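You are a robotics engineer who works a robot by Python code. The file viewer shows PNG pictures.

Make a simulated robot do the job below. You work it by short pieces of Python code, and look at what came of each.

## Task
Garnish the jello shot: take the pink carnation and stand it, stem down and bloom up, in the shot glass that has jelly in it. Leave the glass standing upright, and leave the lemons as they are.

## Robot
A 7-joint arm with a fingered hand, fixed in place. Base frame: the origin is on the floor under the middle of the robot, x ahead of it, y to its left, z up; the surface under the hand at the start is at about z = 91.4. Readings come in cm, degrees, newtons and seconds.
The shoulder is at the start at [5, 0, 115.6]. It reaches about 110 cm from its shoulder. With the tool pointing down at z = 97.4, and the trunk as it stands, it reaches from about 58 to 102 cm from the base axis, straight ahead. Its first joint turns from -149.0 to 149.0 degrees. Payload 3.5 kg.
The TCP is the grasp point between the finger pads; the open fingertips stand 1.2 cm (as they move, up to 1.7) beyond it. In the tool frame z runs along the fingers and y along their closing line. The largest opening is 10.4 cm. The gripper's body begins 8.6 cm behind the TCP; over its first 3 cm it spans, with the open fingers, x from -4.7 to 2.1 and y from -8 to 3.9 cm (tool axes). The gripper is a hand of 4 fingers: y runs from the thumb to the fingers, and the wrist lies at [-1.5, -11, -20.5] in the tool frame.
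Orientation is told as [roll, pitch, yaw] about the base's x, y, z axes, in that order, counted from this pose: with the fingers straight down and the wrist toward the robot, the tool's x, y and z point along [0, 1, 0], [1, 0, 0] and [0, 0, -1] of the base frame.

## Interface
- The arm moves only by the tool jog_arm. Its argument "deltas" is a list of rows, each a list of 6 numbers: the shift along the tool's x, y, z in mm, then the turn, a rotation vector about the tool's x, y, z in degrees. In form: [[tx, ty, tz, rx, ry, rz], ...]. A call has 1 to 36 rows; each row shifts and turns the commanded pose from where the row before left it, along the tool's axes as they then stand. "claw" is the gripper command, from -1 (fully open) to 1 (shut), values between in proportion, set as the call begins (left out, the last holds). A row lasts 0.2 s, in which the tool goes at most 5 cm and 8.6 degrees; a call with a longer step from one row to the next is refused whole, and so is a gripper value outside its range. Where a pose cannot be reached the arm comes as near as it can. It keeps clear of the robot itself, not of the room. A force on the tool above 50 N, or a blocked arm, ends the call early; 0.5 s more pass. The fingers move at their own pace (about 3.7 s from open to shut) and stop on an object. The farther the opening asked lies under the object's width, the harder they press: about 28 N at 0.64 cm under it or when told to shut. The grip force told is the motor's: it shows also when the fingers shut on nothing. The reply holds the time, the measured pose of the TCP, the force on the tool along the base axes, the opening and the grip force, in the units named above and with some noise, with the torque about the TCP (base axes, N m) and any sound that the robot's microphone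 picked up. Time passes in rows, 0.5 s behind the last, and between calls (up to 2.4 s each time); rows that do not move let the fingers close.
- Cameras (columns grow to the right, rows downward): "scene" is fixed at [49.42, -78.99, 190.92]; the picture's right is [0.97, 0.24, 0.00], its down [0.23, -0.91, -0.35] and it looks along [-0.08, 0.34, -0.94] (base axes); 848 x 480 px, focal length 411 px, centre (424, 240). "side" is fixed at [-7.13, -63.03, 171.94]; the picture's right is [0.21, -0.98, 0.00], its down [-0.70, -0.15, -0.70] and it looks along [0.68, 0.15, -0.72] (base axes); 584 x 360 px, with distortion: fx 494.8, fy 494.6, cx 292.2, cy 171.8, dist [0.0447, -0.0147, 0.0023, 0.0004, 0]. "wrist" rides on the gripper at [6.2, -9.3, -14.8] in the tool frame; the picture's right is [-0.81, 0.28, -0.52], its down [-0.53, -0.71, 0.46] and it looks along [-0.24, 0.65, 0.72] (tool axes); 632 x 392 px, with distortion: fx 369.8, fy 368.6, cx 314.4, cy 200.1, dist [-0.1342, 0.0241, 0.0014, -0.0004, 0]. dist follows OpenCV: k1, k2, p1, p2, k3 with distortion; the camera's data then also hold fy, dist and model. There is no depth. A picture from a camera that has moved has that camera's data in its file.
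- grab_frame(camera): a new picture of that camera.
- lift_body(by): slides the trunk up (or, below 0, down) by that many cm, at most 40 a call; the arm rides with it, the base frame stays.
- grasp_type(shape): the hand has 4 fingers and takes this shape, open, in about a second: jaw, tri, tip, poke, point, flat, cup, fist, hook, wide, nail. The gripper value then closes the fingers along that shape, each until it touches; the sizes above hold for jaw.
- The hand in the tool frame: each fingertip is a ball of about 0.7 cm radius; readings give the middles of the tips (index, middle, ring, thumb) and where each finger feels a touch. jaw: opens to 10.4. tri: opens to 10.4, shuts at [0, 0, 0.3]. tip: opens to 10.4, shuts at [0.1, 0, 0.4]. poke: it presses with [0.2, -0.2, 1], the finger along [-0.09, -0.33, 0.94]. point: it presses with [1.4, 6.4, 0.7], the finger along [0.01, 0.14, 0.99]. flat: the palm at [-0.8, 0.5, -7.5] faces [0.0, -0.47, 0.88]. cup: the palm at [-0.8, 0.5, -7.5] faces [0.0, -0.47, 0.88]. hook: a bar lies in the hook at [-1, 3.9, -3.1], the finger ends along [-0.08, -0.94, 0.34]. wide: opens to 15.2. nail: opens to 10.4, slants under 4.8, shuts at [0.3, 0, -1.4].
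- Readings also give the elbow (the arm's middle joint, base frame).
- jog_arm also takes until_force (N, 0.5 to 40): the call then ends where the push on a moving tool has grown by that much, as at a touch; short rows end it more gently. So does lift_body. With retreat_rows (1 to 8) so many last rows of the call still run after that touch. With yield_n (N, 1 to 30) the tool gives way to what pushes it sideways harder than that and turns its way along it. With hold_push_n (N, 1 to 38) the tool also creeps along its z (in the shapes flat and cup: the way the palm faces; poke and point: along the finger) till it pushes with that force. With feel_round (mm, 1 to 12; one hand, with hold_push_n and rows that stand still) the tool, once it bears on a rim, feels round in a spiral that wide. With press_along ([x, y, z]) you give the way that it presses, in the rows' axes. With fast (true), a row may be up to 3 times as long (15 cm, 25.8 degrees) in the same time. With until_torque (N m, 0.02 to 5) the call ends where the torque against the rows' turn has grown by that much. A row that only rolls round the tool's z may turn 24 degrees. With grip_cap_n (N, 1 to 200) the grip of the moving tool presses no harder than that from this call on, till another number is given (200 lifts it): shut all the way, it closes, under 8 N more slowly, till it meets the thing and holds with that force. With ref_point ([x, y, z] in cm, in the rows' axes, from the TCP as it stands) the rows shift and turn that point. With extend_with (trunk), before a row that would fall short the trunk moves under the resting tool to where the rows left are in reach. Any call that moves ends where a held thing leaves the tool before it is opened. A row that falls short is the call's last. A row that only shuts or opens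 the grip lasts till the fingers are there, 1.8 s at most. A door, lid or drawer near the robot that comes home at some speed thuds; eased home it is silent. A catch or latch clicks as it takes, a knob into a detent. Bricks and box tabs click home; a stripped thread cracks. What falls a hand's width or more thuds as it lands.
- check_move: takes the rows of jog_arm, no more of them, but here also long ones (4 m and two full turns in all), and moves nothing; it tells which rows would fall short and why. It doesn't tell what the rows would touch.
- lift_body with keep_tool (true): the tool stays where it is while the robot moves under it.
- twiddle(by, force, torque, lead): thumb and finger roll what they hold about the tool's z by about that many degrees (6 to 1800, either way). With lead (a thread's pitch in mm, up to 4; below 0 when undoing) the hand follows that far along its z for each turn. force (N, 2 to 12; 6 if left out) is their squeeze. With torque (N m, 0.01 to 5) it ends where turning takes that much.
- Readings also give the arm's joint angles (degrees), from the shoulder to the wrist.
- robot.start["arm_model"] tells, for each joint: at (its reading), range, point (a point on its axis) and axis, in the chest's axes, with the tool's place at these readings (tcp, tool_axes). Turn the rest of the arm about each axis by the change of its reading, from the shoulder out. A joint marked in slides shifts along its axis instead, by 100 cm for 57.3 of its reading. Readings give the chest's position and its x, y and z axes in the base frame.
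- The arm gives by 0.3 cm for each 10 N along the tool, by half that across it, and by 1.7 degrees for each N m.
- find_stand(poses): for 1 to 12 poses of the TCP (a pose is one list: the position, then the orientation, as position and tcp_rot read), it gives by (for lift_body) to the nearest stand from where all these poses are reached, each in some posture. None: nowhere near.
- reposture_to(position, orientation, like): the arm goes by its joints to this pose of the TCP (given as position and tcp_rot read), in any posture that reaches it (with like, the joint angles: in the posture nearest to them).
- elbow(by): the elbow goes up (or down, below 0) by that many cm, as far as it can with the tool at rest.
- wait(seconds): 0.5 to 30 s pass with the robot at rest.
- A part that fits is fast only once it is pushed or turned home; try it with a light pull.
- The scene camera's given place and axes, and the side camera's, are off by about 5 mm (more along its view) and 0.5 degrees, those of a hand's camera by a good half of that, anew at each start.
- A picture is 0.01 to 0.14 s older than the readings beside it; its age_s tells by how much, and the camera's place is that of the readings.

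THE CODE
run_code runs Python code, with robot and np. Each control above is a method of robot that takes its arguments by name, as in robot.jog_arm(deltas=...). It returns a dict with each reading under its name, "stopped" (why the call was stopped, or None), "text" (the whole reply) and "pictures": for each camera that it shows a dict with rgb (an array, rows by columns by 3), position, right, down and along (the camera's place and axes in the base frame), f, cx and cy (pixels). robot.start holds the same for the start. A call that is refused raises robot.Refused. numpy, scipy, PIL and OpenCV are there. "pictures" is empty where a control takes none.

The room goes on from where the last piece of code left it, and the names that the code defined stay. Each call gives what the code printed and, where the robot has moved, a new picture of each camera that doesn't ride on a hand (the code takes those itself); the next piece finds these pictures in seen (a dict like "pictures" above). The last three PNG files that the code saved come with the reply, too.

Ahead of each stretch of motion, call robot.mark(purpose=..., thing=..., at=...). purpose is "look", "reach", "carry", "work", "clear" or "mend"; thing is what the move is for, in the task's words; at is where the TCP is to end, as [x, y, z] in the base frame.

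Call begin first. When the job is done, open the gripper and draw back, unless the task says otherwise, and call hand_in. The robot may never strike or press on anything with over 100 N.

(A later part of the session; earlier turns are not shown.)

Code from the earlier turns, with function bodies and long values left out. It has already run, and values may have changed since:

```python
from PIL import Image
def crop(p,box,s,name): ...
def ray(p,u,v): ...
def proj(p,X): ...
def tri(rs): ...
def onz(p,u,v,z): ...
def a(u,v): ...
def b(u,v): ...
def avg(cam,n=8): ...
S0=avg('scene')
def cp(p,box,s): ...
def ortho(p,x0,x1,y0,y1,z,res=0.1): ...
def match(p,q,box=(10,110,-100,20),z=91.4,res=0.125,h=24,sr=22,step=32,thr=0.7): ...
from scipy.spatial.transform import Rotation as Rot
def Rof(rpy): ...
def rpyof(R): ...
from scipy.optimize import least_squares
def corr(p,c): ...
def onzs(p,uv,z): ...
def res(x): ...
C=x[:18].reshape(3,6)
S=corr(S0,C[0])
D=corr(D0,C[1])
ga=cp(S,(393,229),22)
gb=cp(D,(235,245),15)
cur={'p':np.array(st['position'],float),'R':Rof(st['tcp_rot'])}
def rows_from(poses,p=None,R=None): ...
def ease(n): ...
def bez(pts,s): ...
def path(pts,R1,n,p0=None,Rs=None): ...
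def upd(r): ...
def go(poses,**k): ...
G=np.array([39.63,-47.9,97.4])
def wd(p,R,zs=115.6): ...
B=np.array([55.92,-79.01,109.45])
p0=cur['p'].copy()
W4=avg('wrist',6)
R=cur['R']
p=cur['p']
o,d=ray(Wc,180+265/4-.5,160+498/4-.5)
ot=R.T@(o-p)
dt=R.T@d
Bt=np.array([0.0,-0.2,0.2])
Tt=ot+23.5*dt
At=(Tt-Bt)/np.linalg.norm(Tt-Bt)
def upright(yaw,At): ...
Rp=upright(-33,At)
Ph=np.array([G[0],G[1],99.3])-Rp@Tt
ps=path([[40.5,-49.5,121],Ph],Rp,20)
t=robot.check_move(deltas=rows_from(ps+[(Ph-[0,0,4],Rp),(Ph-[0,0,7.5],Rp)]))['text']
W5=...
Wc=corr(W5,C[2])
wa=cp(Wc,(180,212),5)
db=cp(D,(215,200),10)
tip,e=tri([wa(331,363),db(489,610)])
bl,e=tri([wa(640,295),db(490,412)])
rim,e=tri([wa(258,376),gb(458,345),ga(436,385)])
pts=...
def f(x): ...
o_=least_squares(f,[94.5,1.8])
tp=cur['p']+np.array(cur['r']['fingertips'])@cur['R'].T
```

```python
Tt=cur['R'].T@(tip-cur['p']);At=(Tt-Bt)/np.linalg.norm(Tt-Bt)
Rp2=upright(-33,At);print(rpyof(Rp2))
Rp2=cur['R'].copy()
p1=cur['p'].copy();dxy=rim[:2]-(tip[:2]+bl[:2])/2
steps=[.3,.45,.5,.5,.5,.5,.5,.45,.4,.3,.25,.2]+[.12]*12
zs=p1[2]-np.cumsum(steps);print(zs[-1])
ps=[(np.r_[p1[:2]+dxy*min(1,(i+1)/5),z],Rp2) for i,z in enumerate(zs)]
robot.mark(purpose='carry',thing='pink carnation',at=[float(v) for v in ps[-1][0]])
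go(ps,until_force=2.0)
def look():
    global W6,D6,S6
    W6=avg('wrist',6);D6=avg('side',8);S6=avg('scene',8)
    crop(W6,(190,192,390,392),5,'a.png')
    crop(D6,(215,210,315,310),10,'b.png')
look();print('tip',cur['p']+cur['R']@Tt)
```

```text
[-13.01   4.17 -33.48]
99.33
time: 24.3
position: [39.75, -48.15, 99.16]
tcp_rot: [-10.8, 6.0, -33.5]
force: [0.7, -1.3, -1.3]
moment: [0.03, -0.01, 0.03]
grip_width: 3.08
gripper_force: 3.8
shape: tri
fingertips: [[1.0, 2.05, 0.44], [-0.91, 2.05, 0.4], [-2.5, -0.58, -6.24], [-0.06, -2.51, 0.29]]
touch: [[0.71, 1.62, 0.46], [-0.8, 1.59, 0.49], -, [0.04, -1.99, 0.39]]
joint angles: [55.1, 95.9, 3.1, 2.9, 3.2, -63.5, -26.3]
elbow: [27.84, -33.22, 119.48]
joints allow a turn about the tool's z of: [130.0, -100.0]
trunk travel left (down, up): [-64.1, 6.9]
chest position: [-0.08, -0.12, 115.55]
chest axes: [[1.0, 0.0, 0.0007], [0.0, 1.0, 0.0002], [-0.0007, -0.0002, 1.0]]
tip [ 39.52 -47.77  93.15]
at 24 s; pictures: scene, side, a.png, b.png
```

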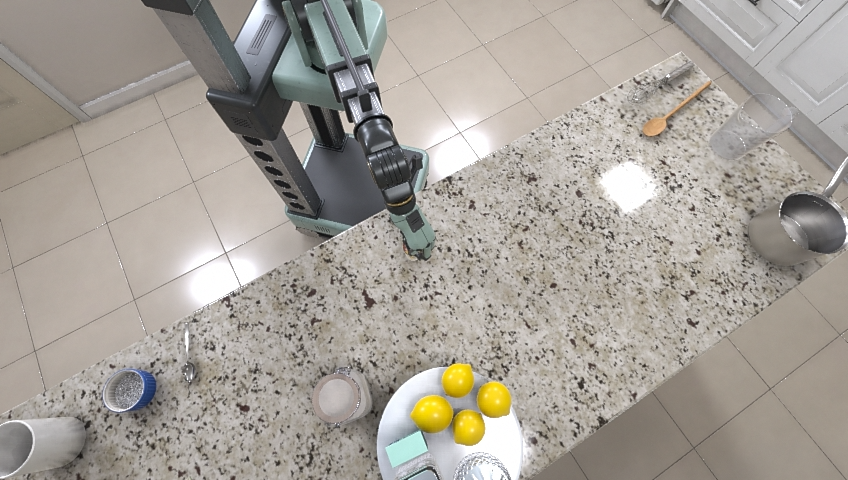

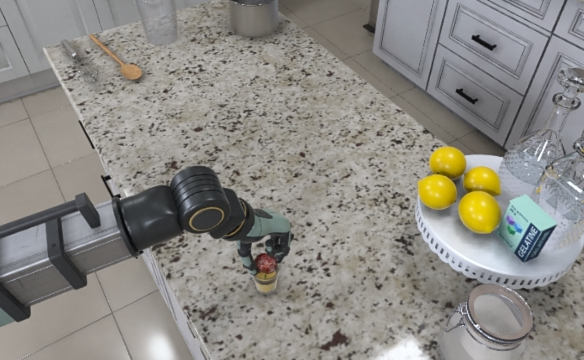

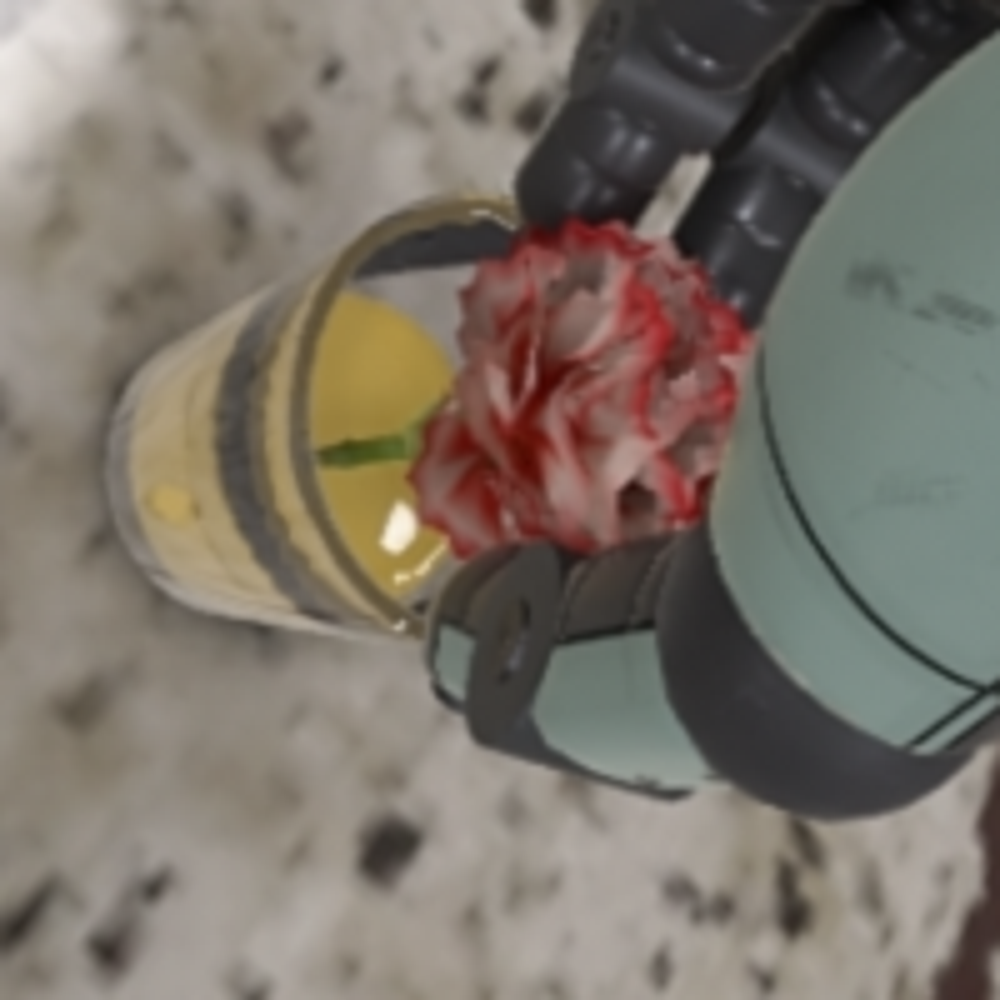

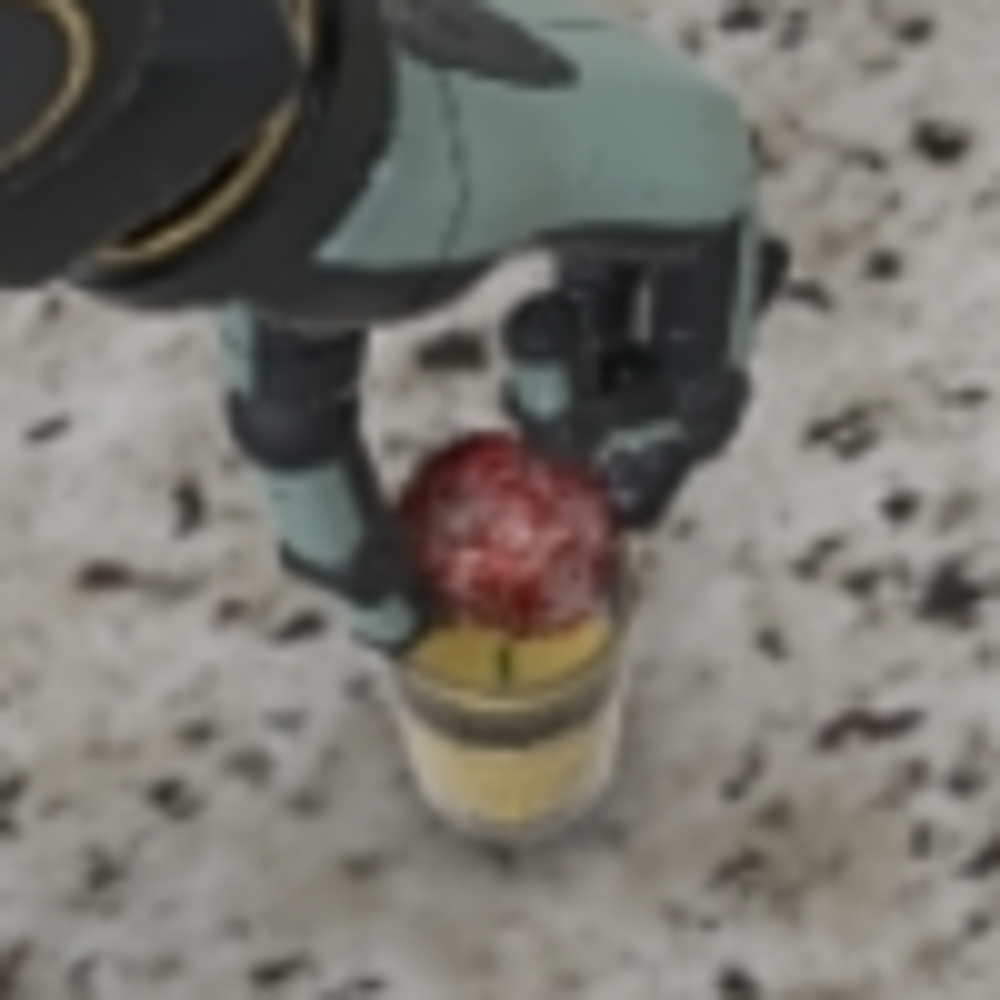

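```python
robot.mark(purpose='clear',thing='pink carnation',at=[float(v) for v in cur['p']])
upd(robot.jog_arm(deltas=[[0]*6],claw=-0.35))
look()
```

```text
time: 25.9
position: [39.77, -48.15, 99.15]
tcp_rot: [-10.8, 6.0, -33.5]
force: [-0.3, 0.3, 0.0]
mean force: [-0.07, -0.2, -0.02]
moment: [-0.02, 0.0, -0.02]
grip_width: 7.16
gripper_force: 0.1
shape: tri
fingertips: [[0.7, 4.23, 0.33], [-0.87, 4.2, 0.42], [-2.46, -0.7, -5.59], [0.03, -4.34, 0.31]]
joint angles: [55.1, 95.9, 3.1, 2.9, 3.2, -63.5, -26.3]
elbow: [27.84, -33.22, 119.48]
joints allow a turn about the tool's z of: [130.0, -100.0]
trunk travel left (down, up): [-64.1, 6.9]
chest position: [-0.08, -0.12, 115.55]
chest axes: [[1.0, 0.0, 0.0007], [0.0, 1.0, 0.0002], [-0.0007, -0.0002, 1.0]]
at 26 s; pictures: scene, side, a.png, b.png
```

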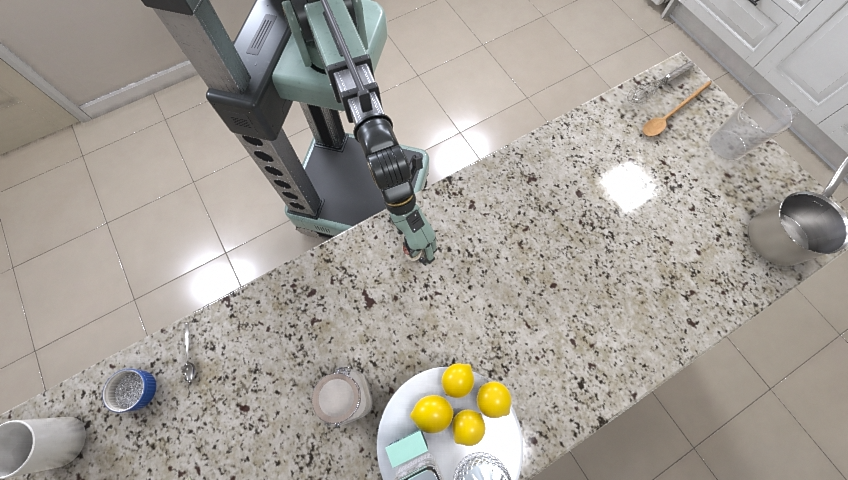

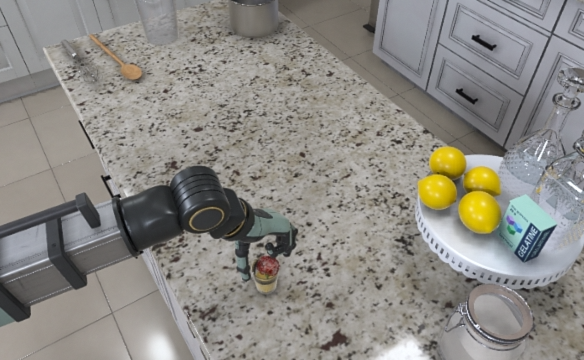

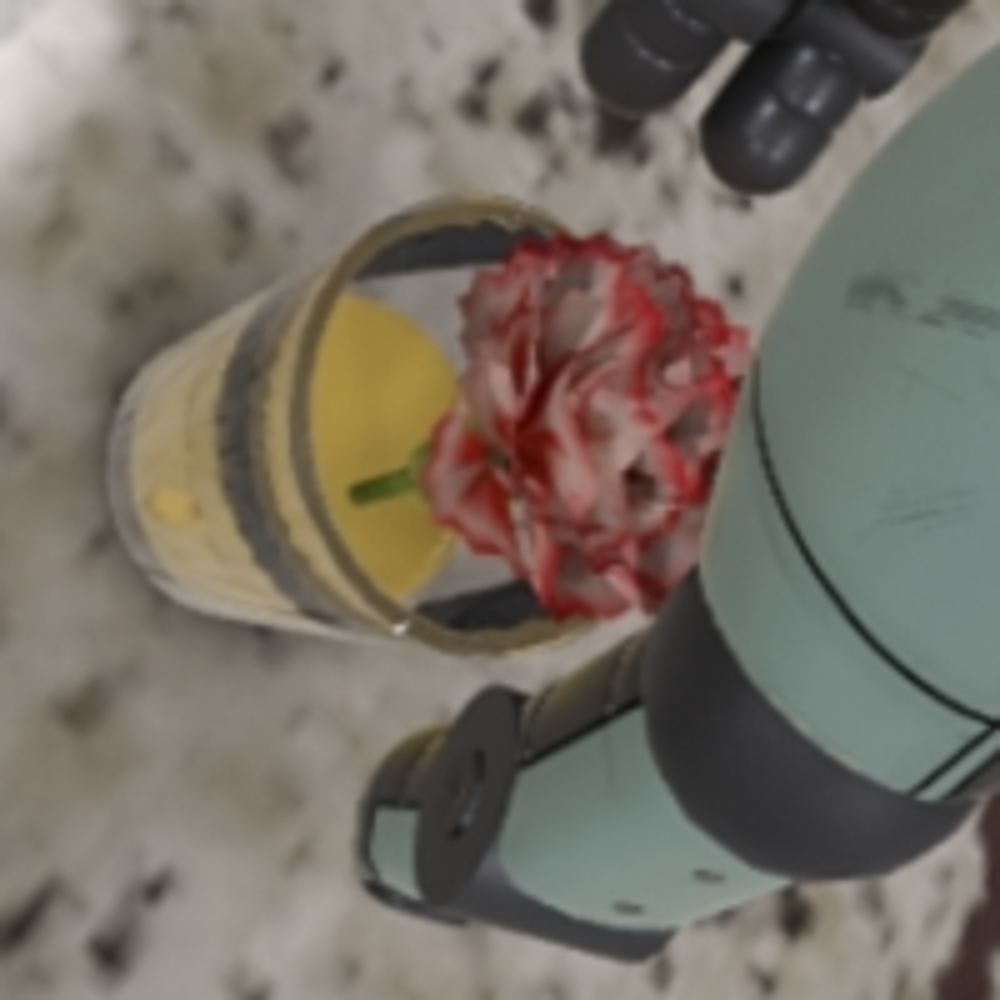

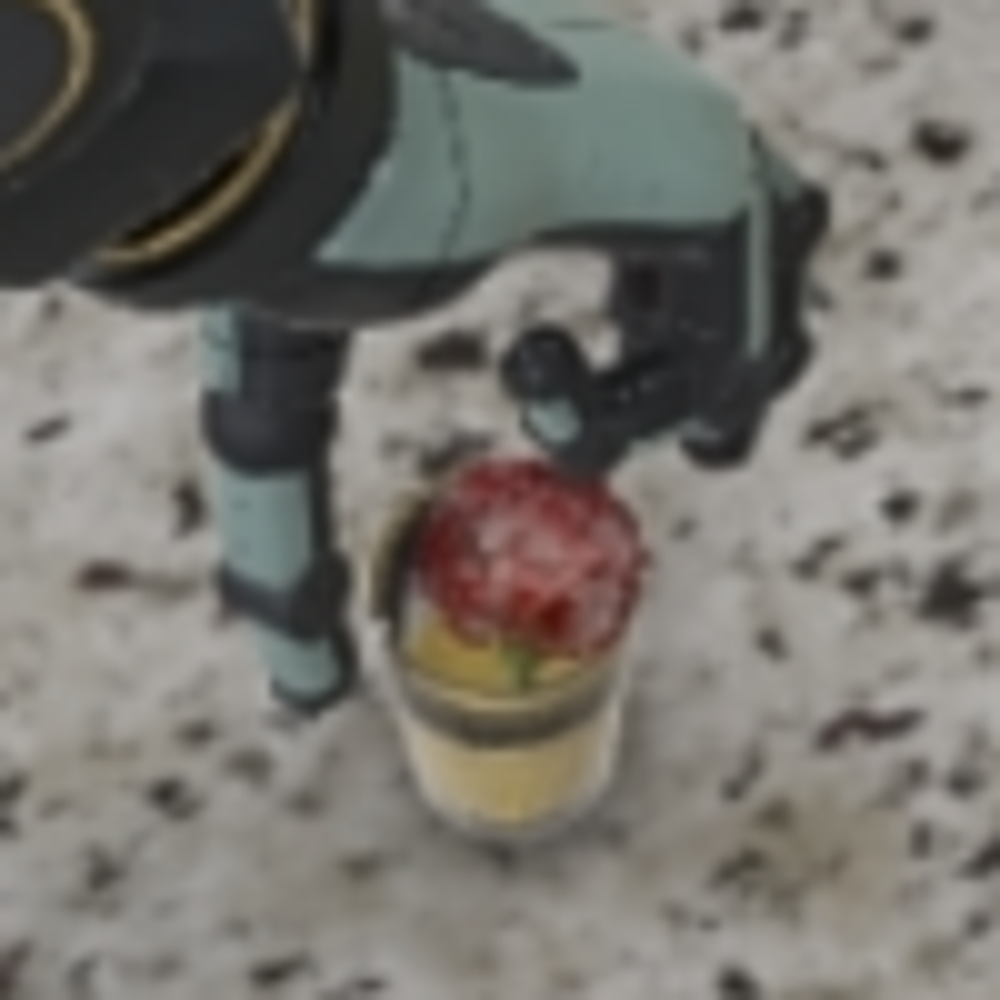

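```python
p1=cur['p'].copy();Pe=p1+[4,7,18]
ps=path([p1+[0.3,0.5,11],Pe],cur['R'],11)
t=robot.check_move(deltas=rows_from(ps))['text'];print(t)
if t.startswith('every'):
    robot.mark(purpose='clear',thing='pink carnation',at=[float(v) for v in Pe])
    go(ps,claw=-1)
    look()
    crop(W6,(0,0,632,392),2,'a.png')
    im=np.concatenate([S0['rgb'][220:480,300:540],S6['rgb'][220:480,300:540]],1)
    Image.fromarray(im).resize((1440,780),Image.BICUBIC).save('c.png')
```

```text
every row is in reach
fingertips at the last pose, as now bent (base frame): [[47.6, -42.7, 116.2], [46.7, -44.1, 116.6], [42.9, -42.2, 123.1], [40.1, -38.7, 117.4]]
time: 29.0
position: [43.51, -41.02, 117.21]
tcp_rot: [-10.9, 6.0, -33.5]
force: [-0.4, -0.2, 0.0]
moment: [0.05, -0.01, -0.01]
grip_width: 9.6
gripper_force: 0.0
shape: tri
fingertips: [[0.92, 5.92, 0.35], [-0.87, 5.8, 0.43], [-2.49, -0.63, -5.48], [-0.04, -5.87, 0.2]]
joint angles: [46.2, 116.1, 3.7, 3.5, -1.9, -83.6, -17.2]
elbow: [31.15, -27.58, 134.21]
joints allow a turn about the tool's z of: [100.0, -40.0]
trunk travel left (down, up): [-64.1, 6.9]
chest position: [-0.15, -0.11, 115.58]
chest axes: [[1.0, 0.0, 0.0007], [0.0, 1.0, 0.0001], [-0.0007, -0.0001, 1.0]]
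at 38 s; pictures: scene, side, b.png, a.png, c.png
```

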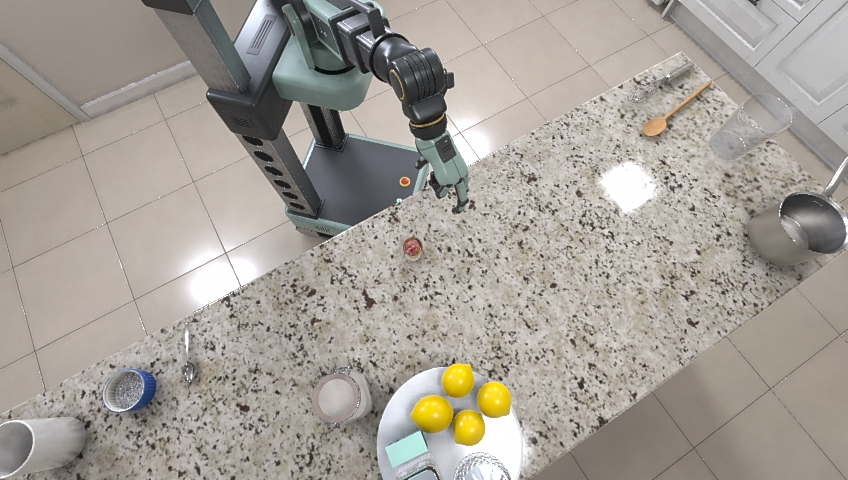

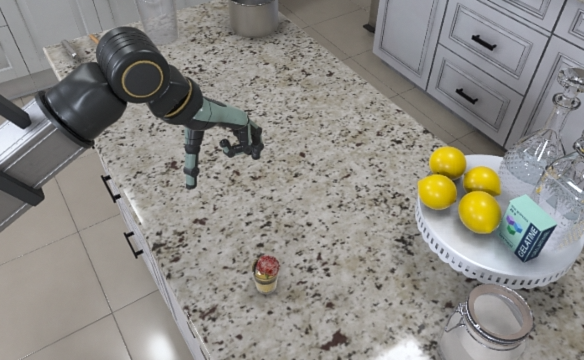

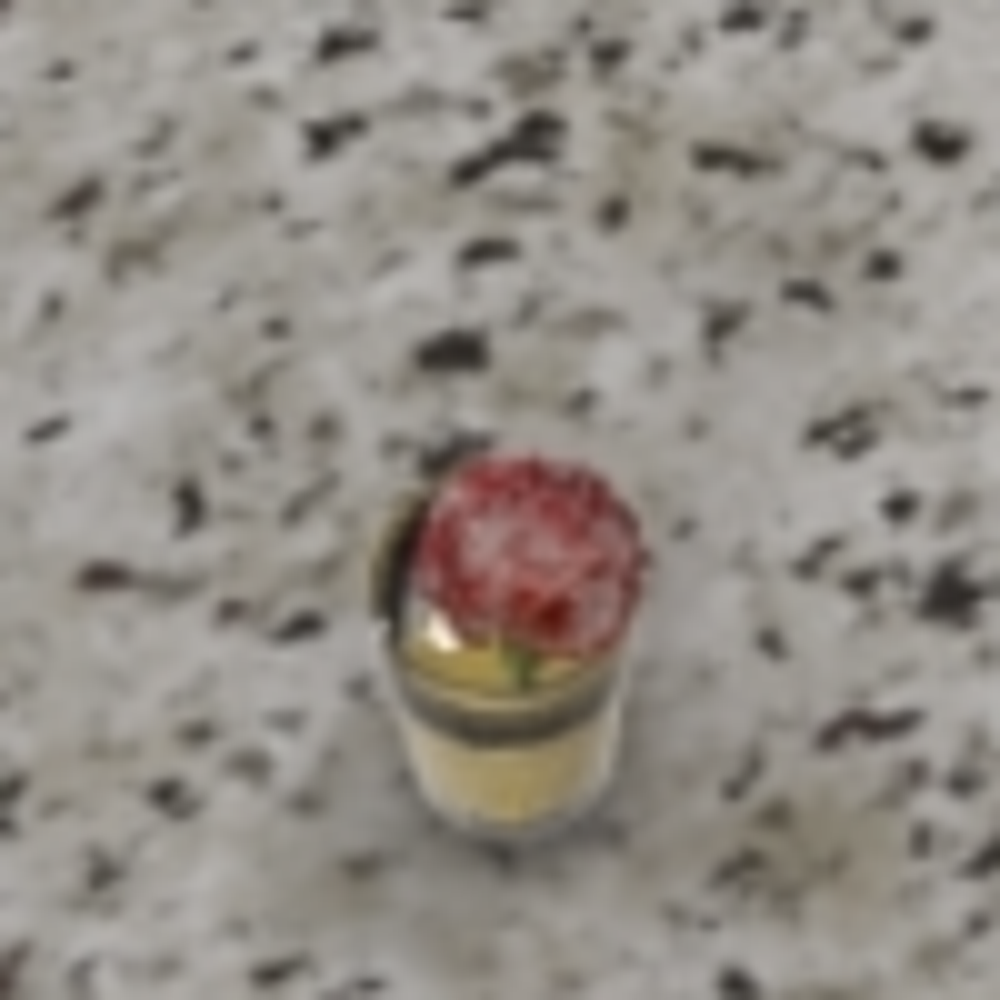

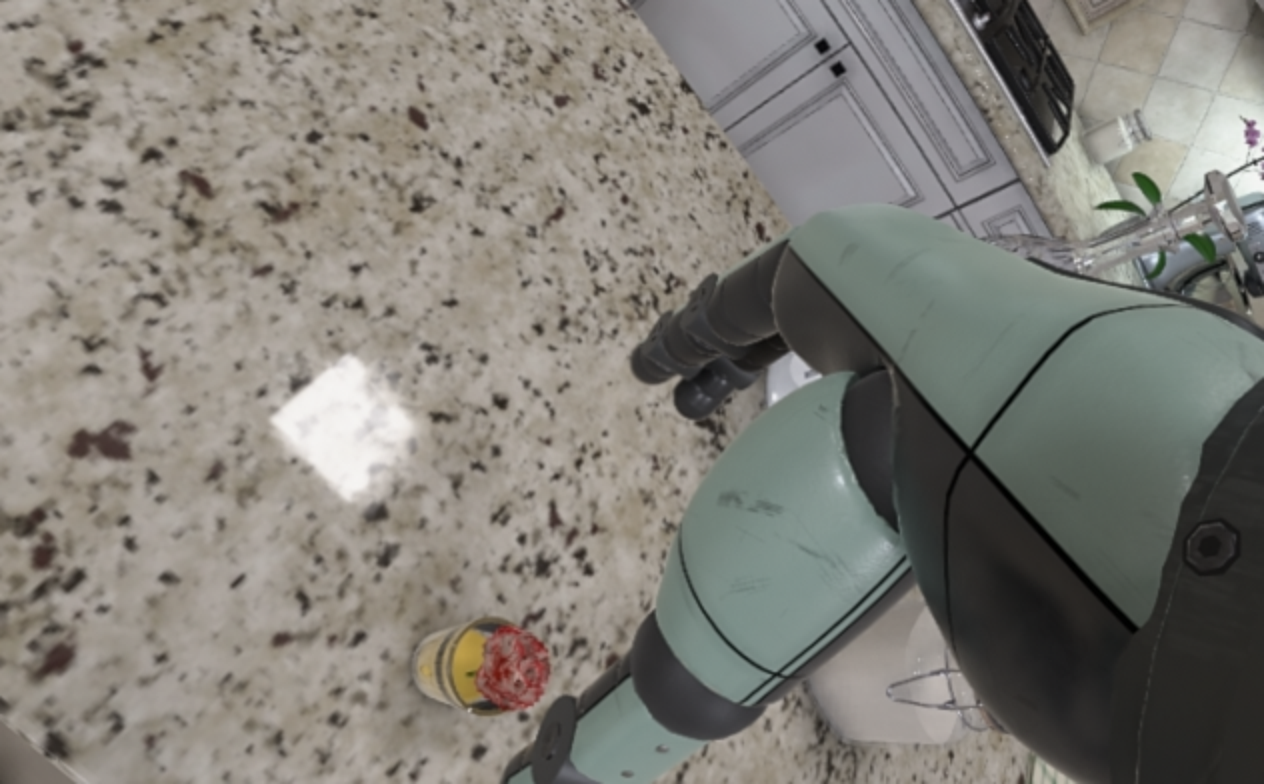

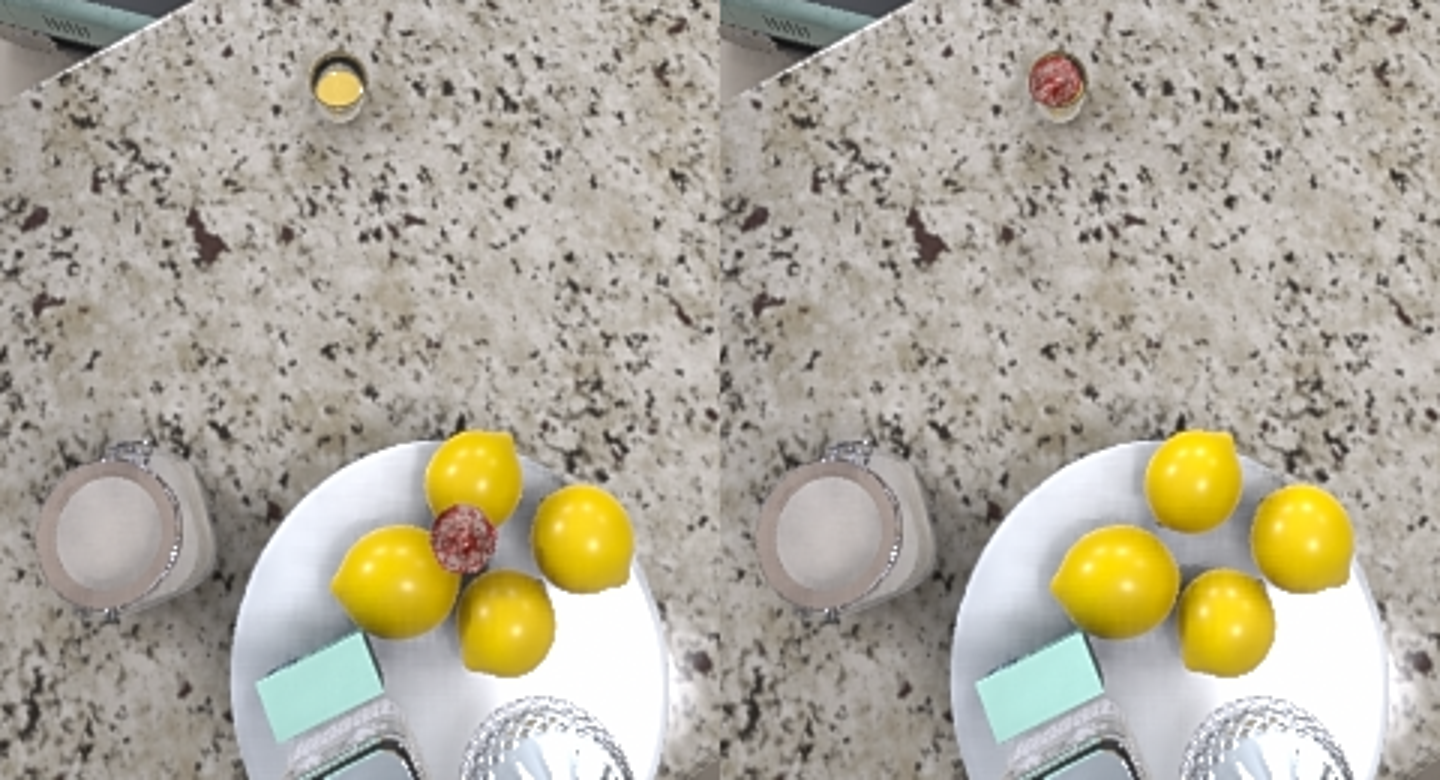

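Request:
hand_in()

```text
Handed in.
```

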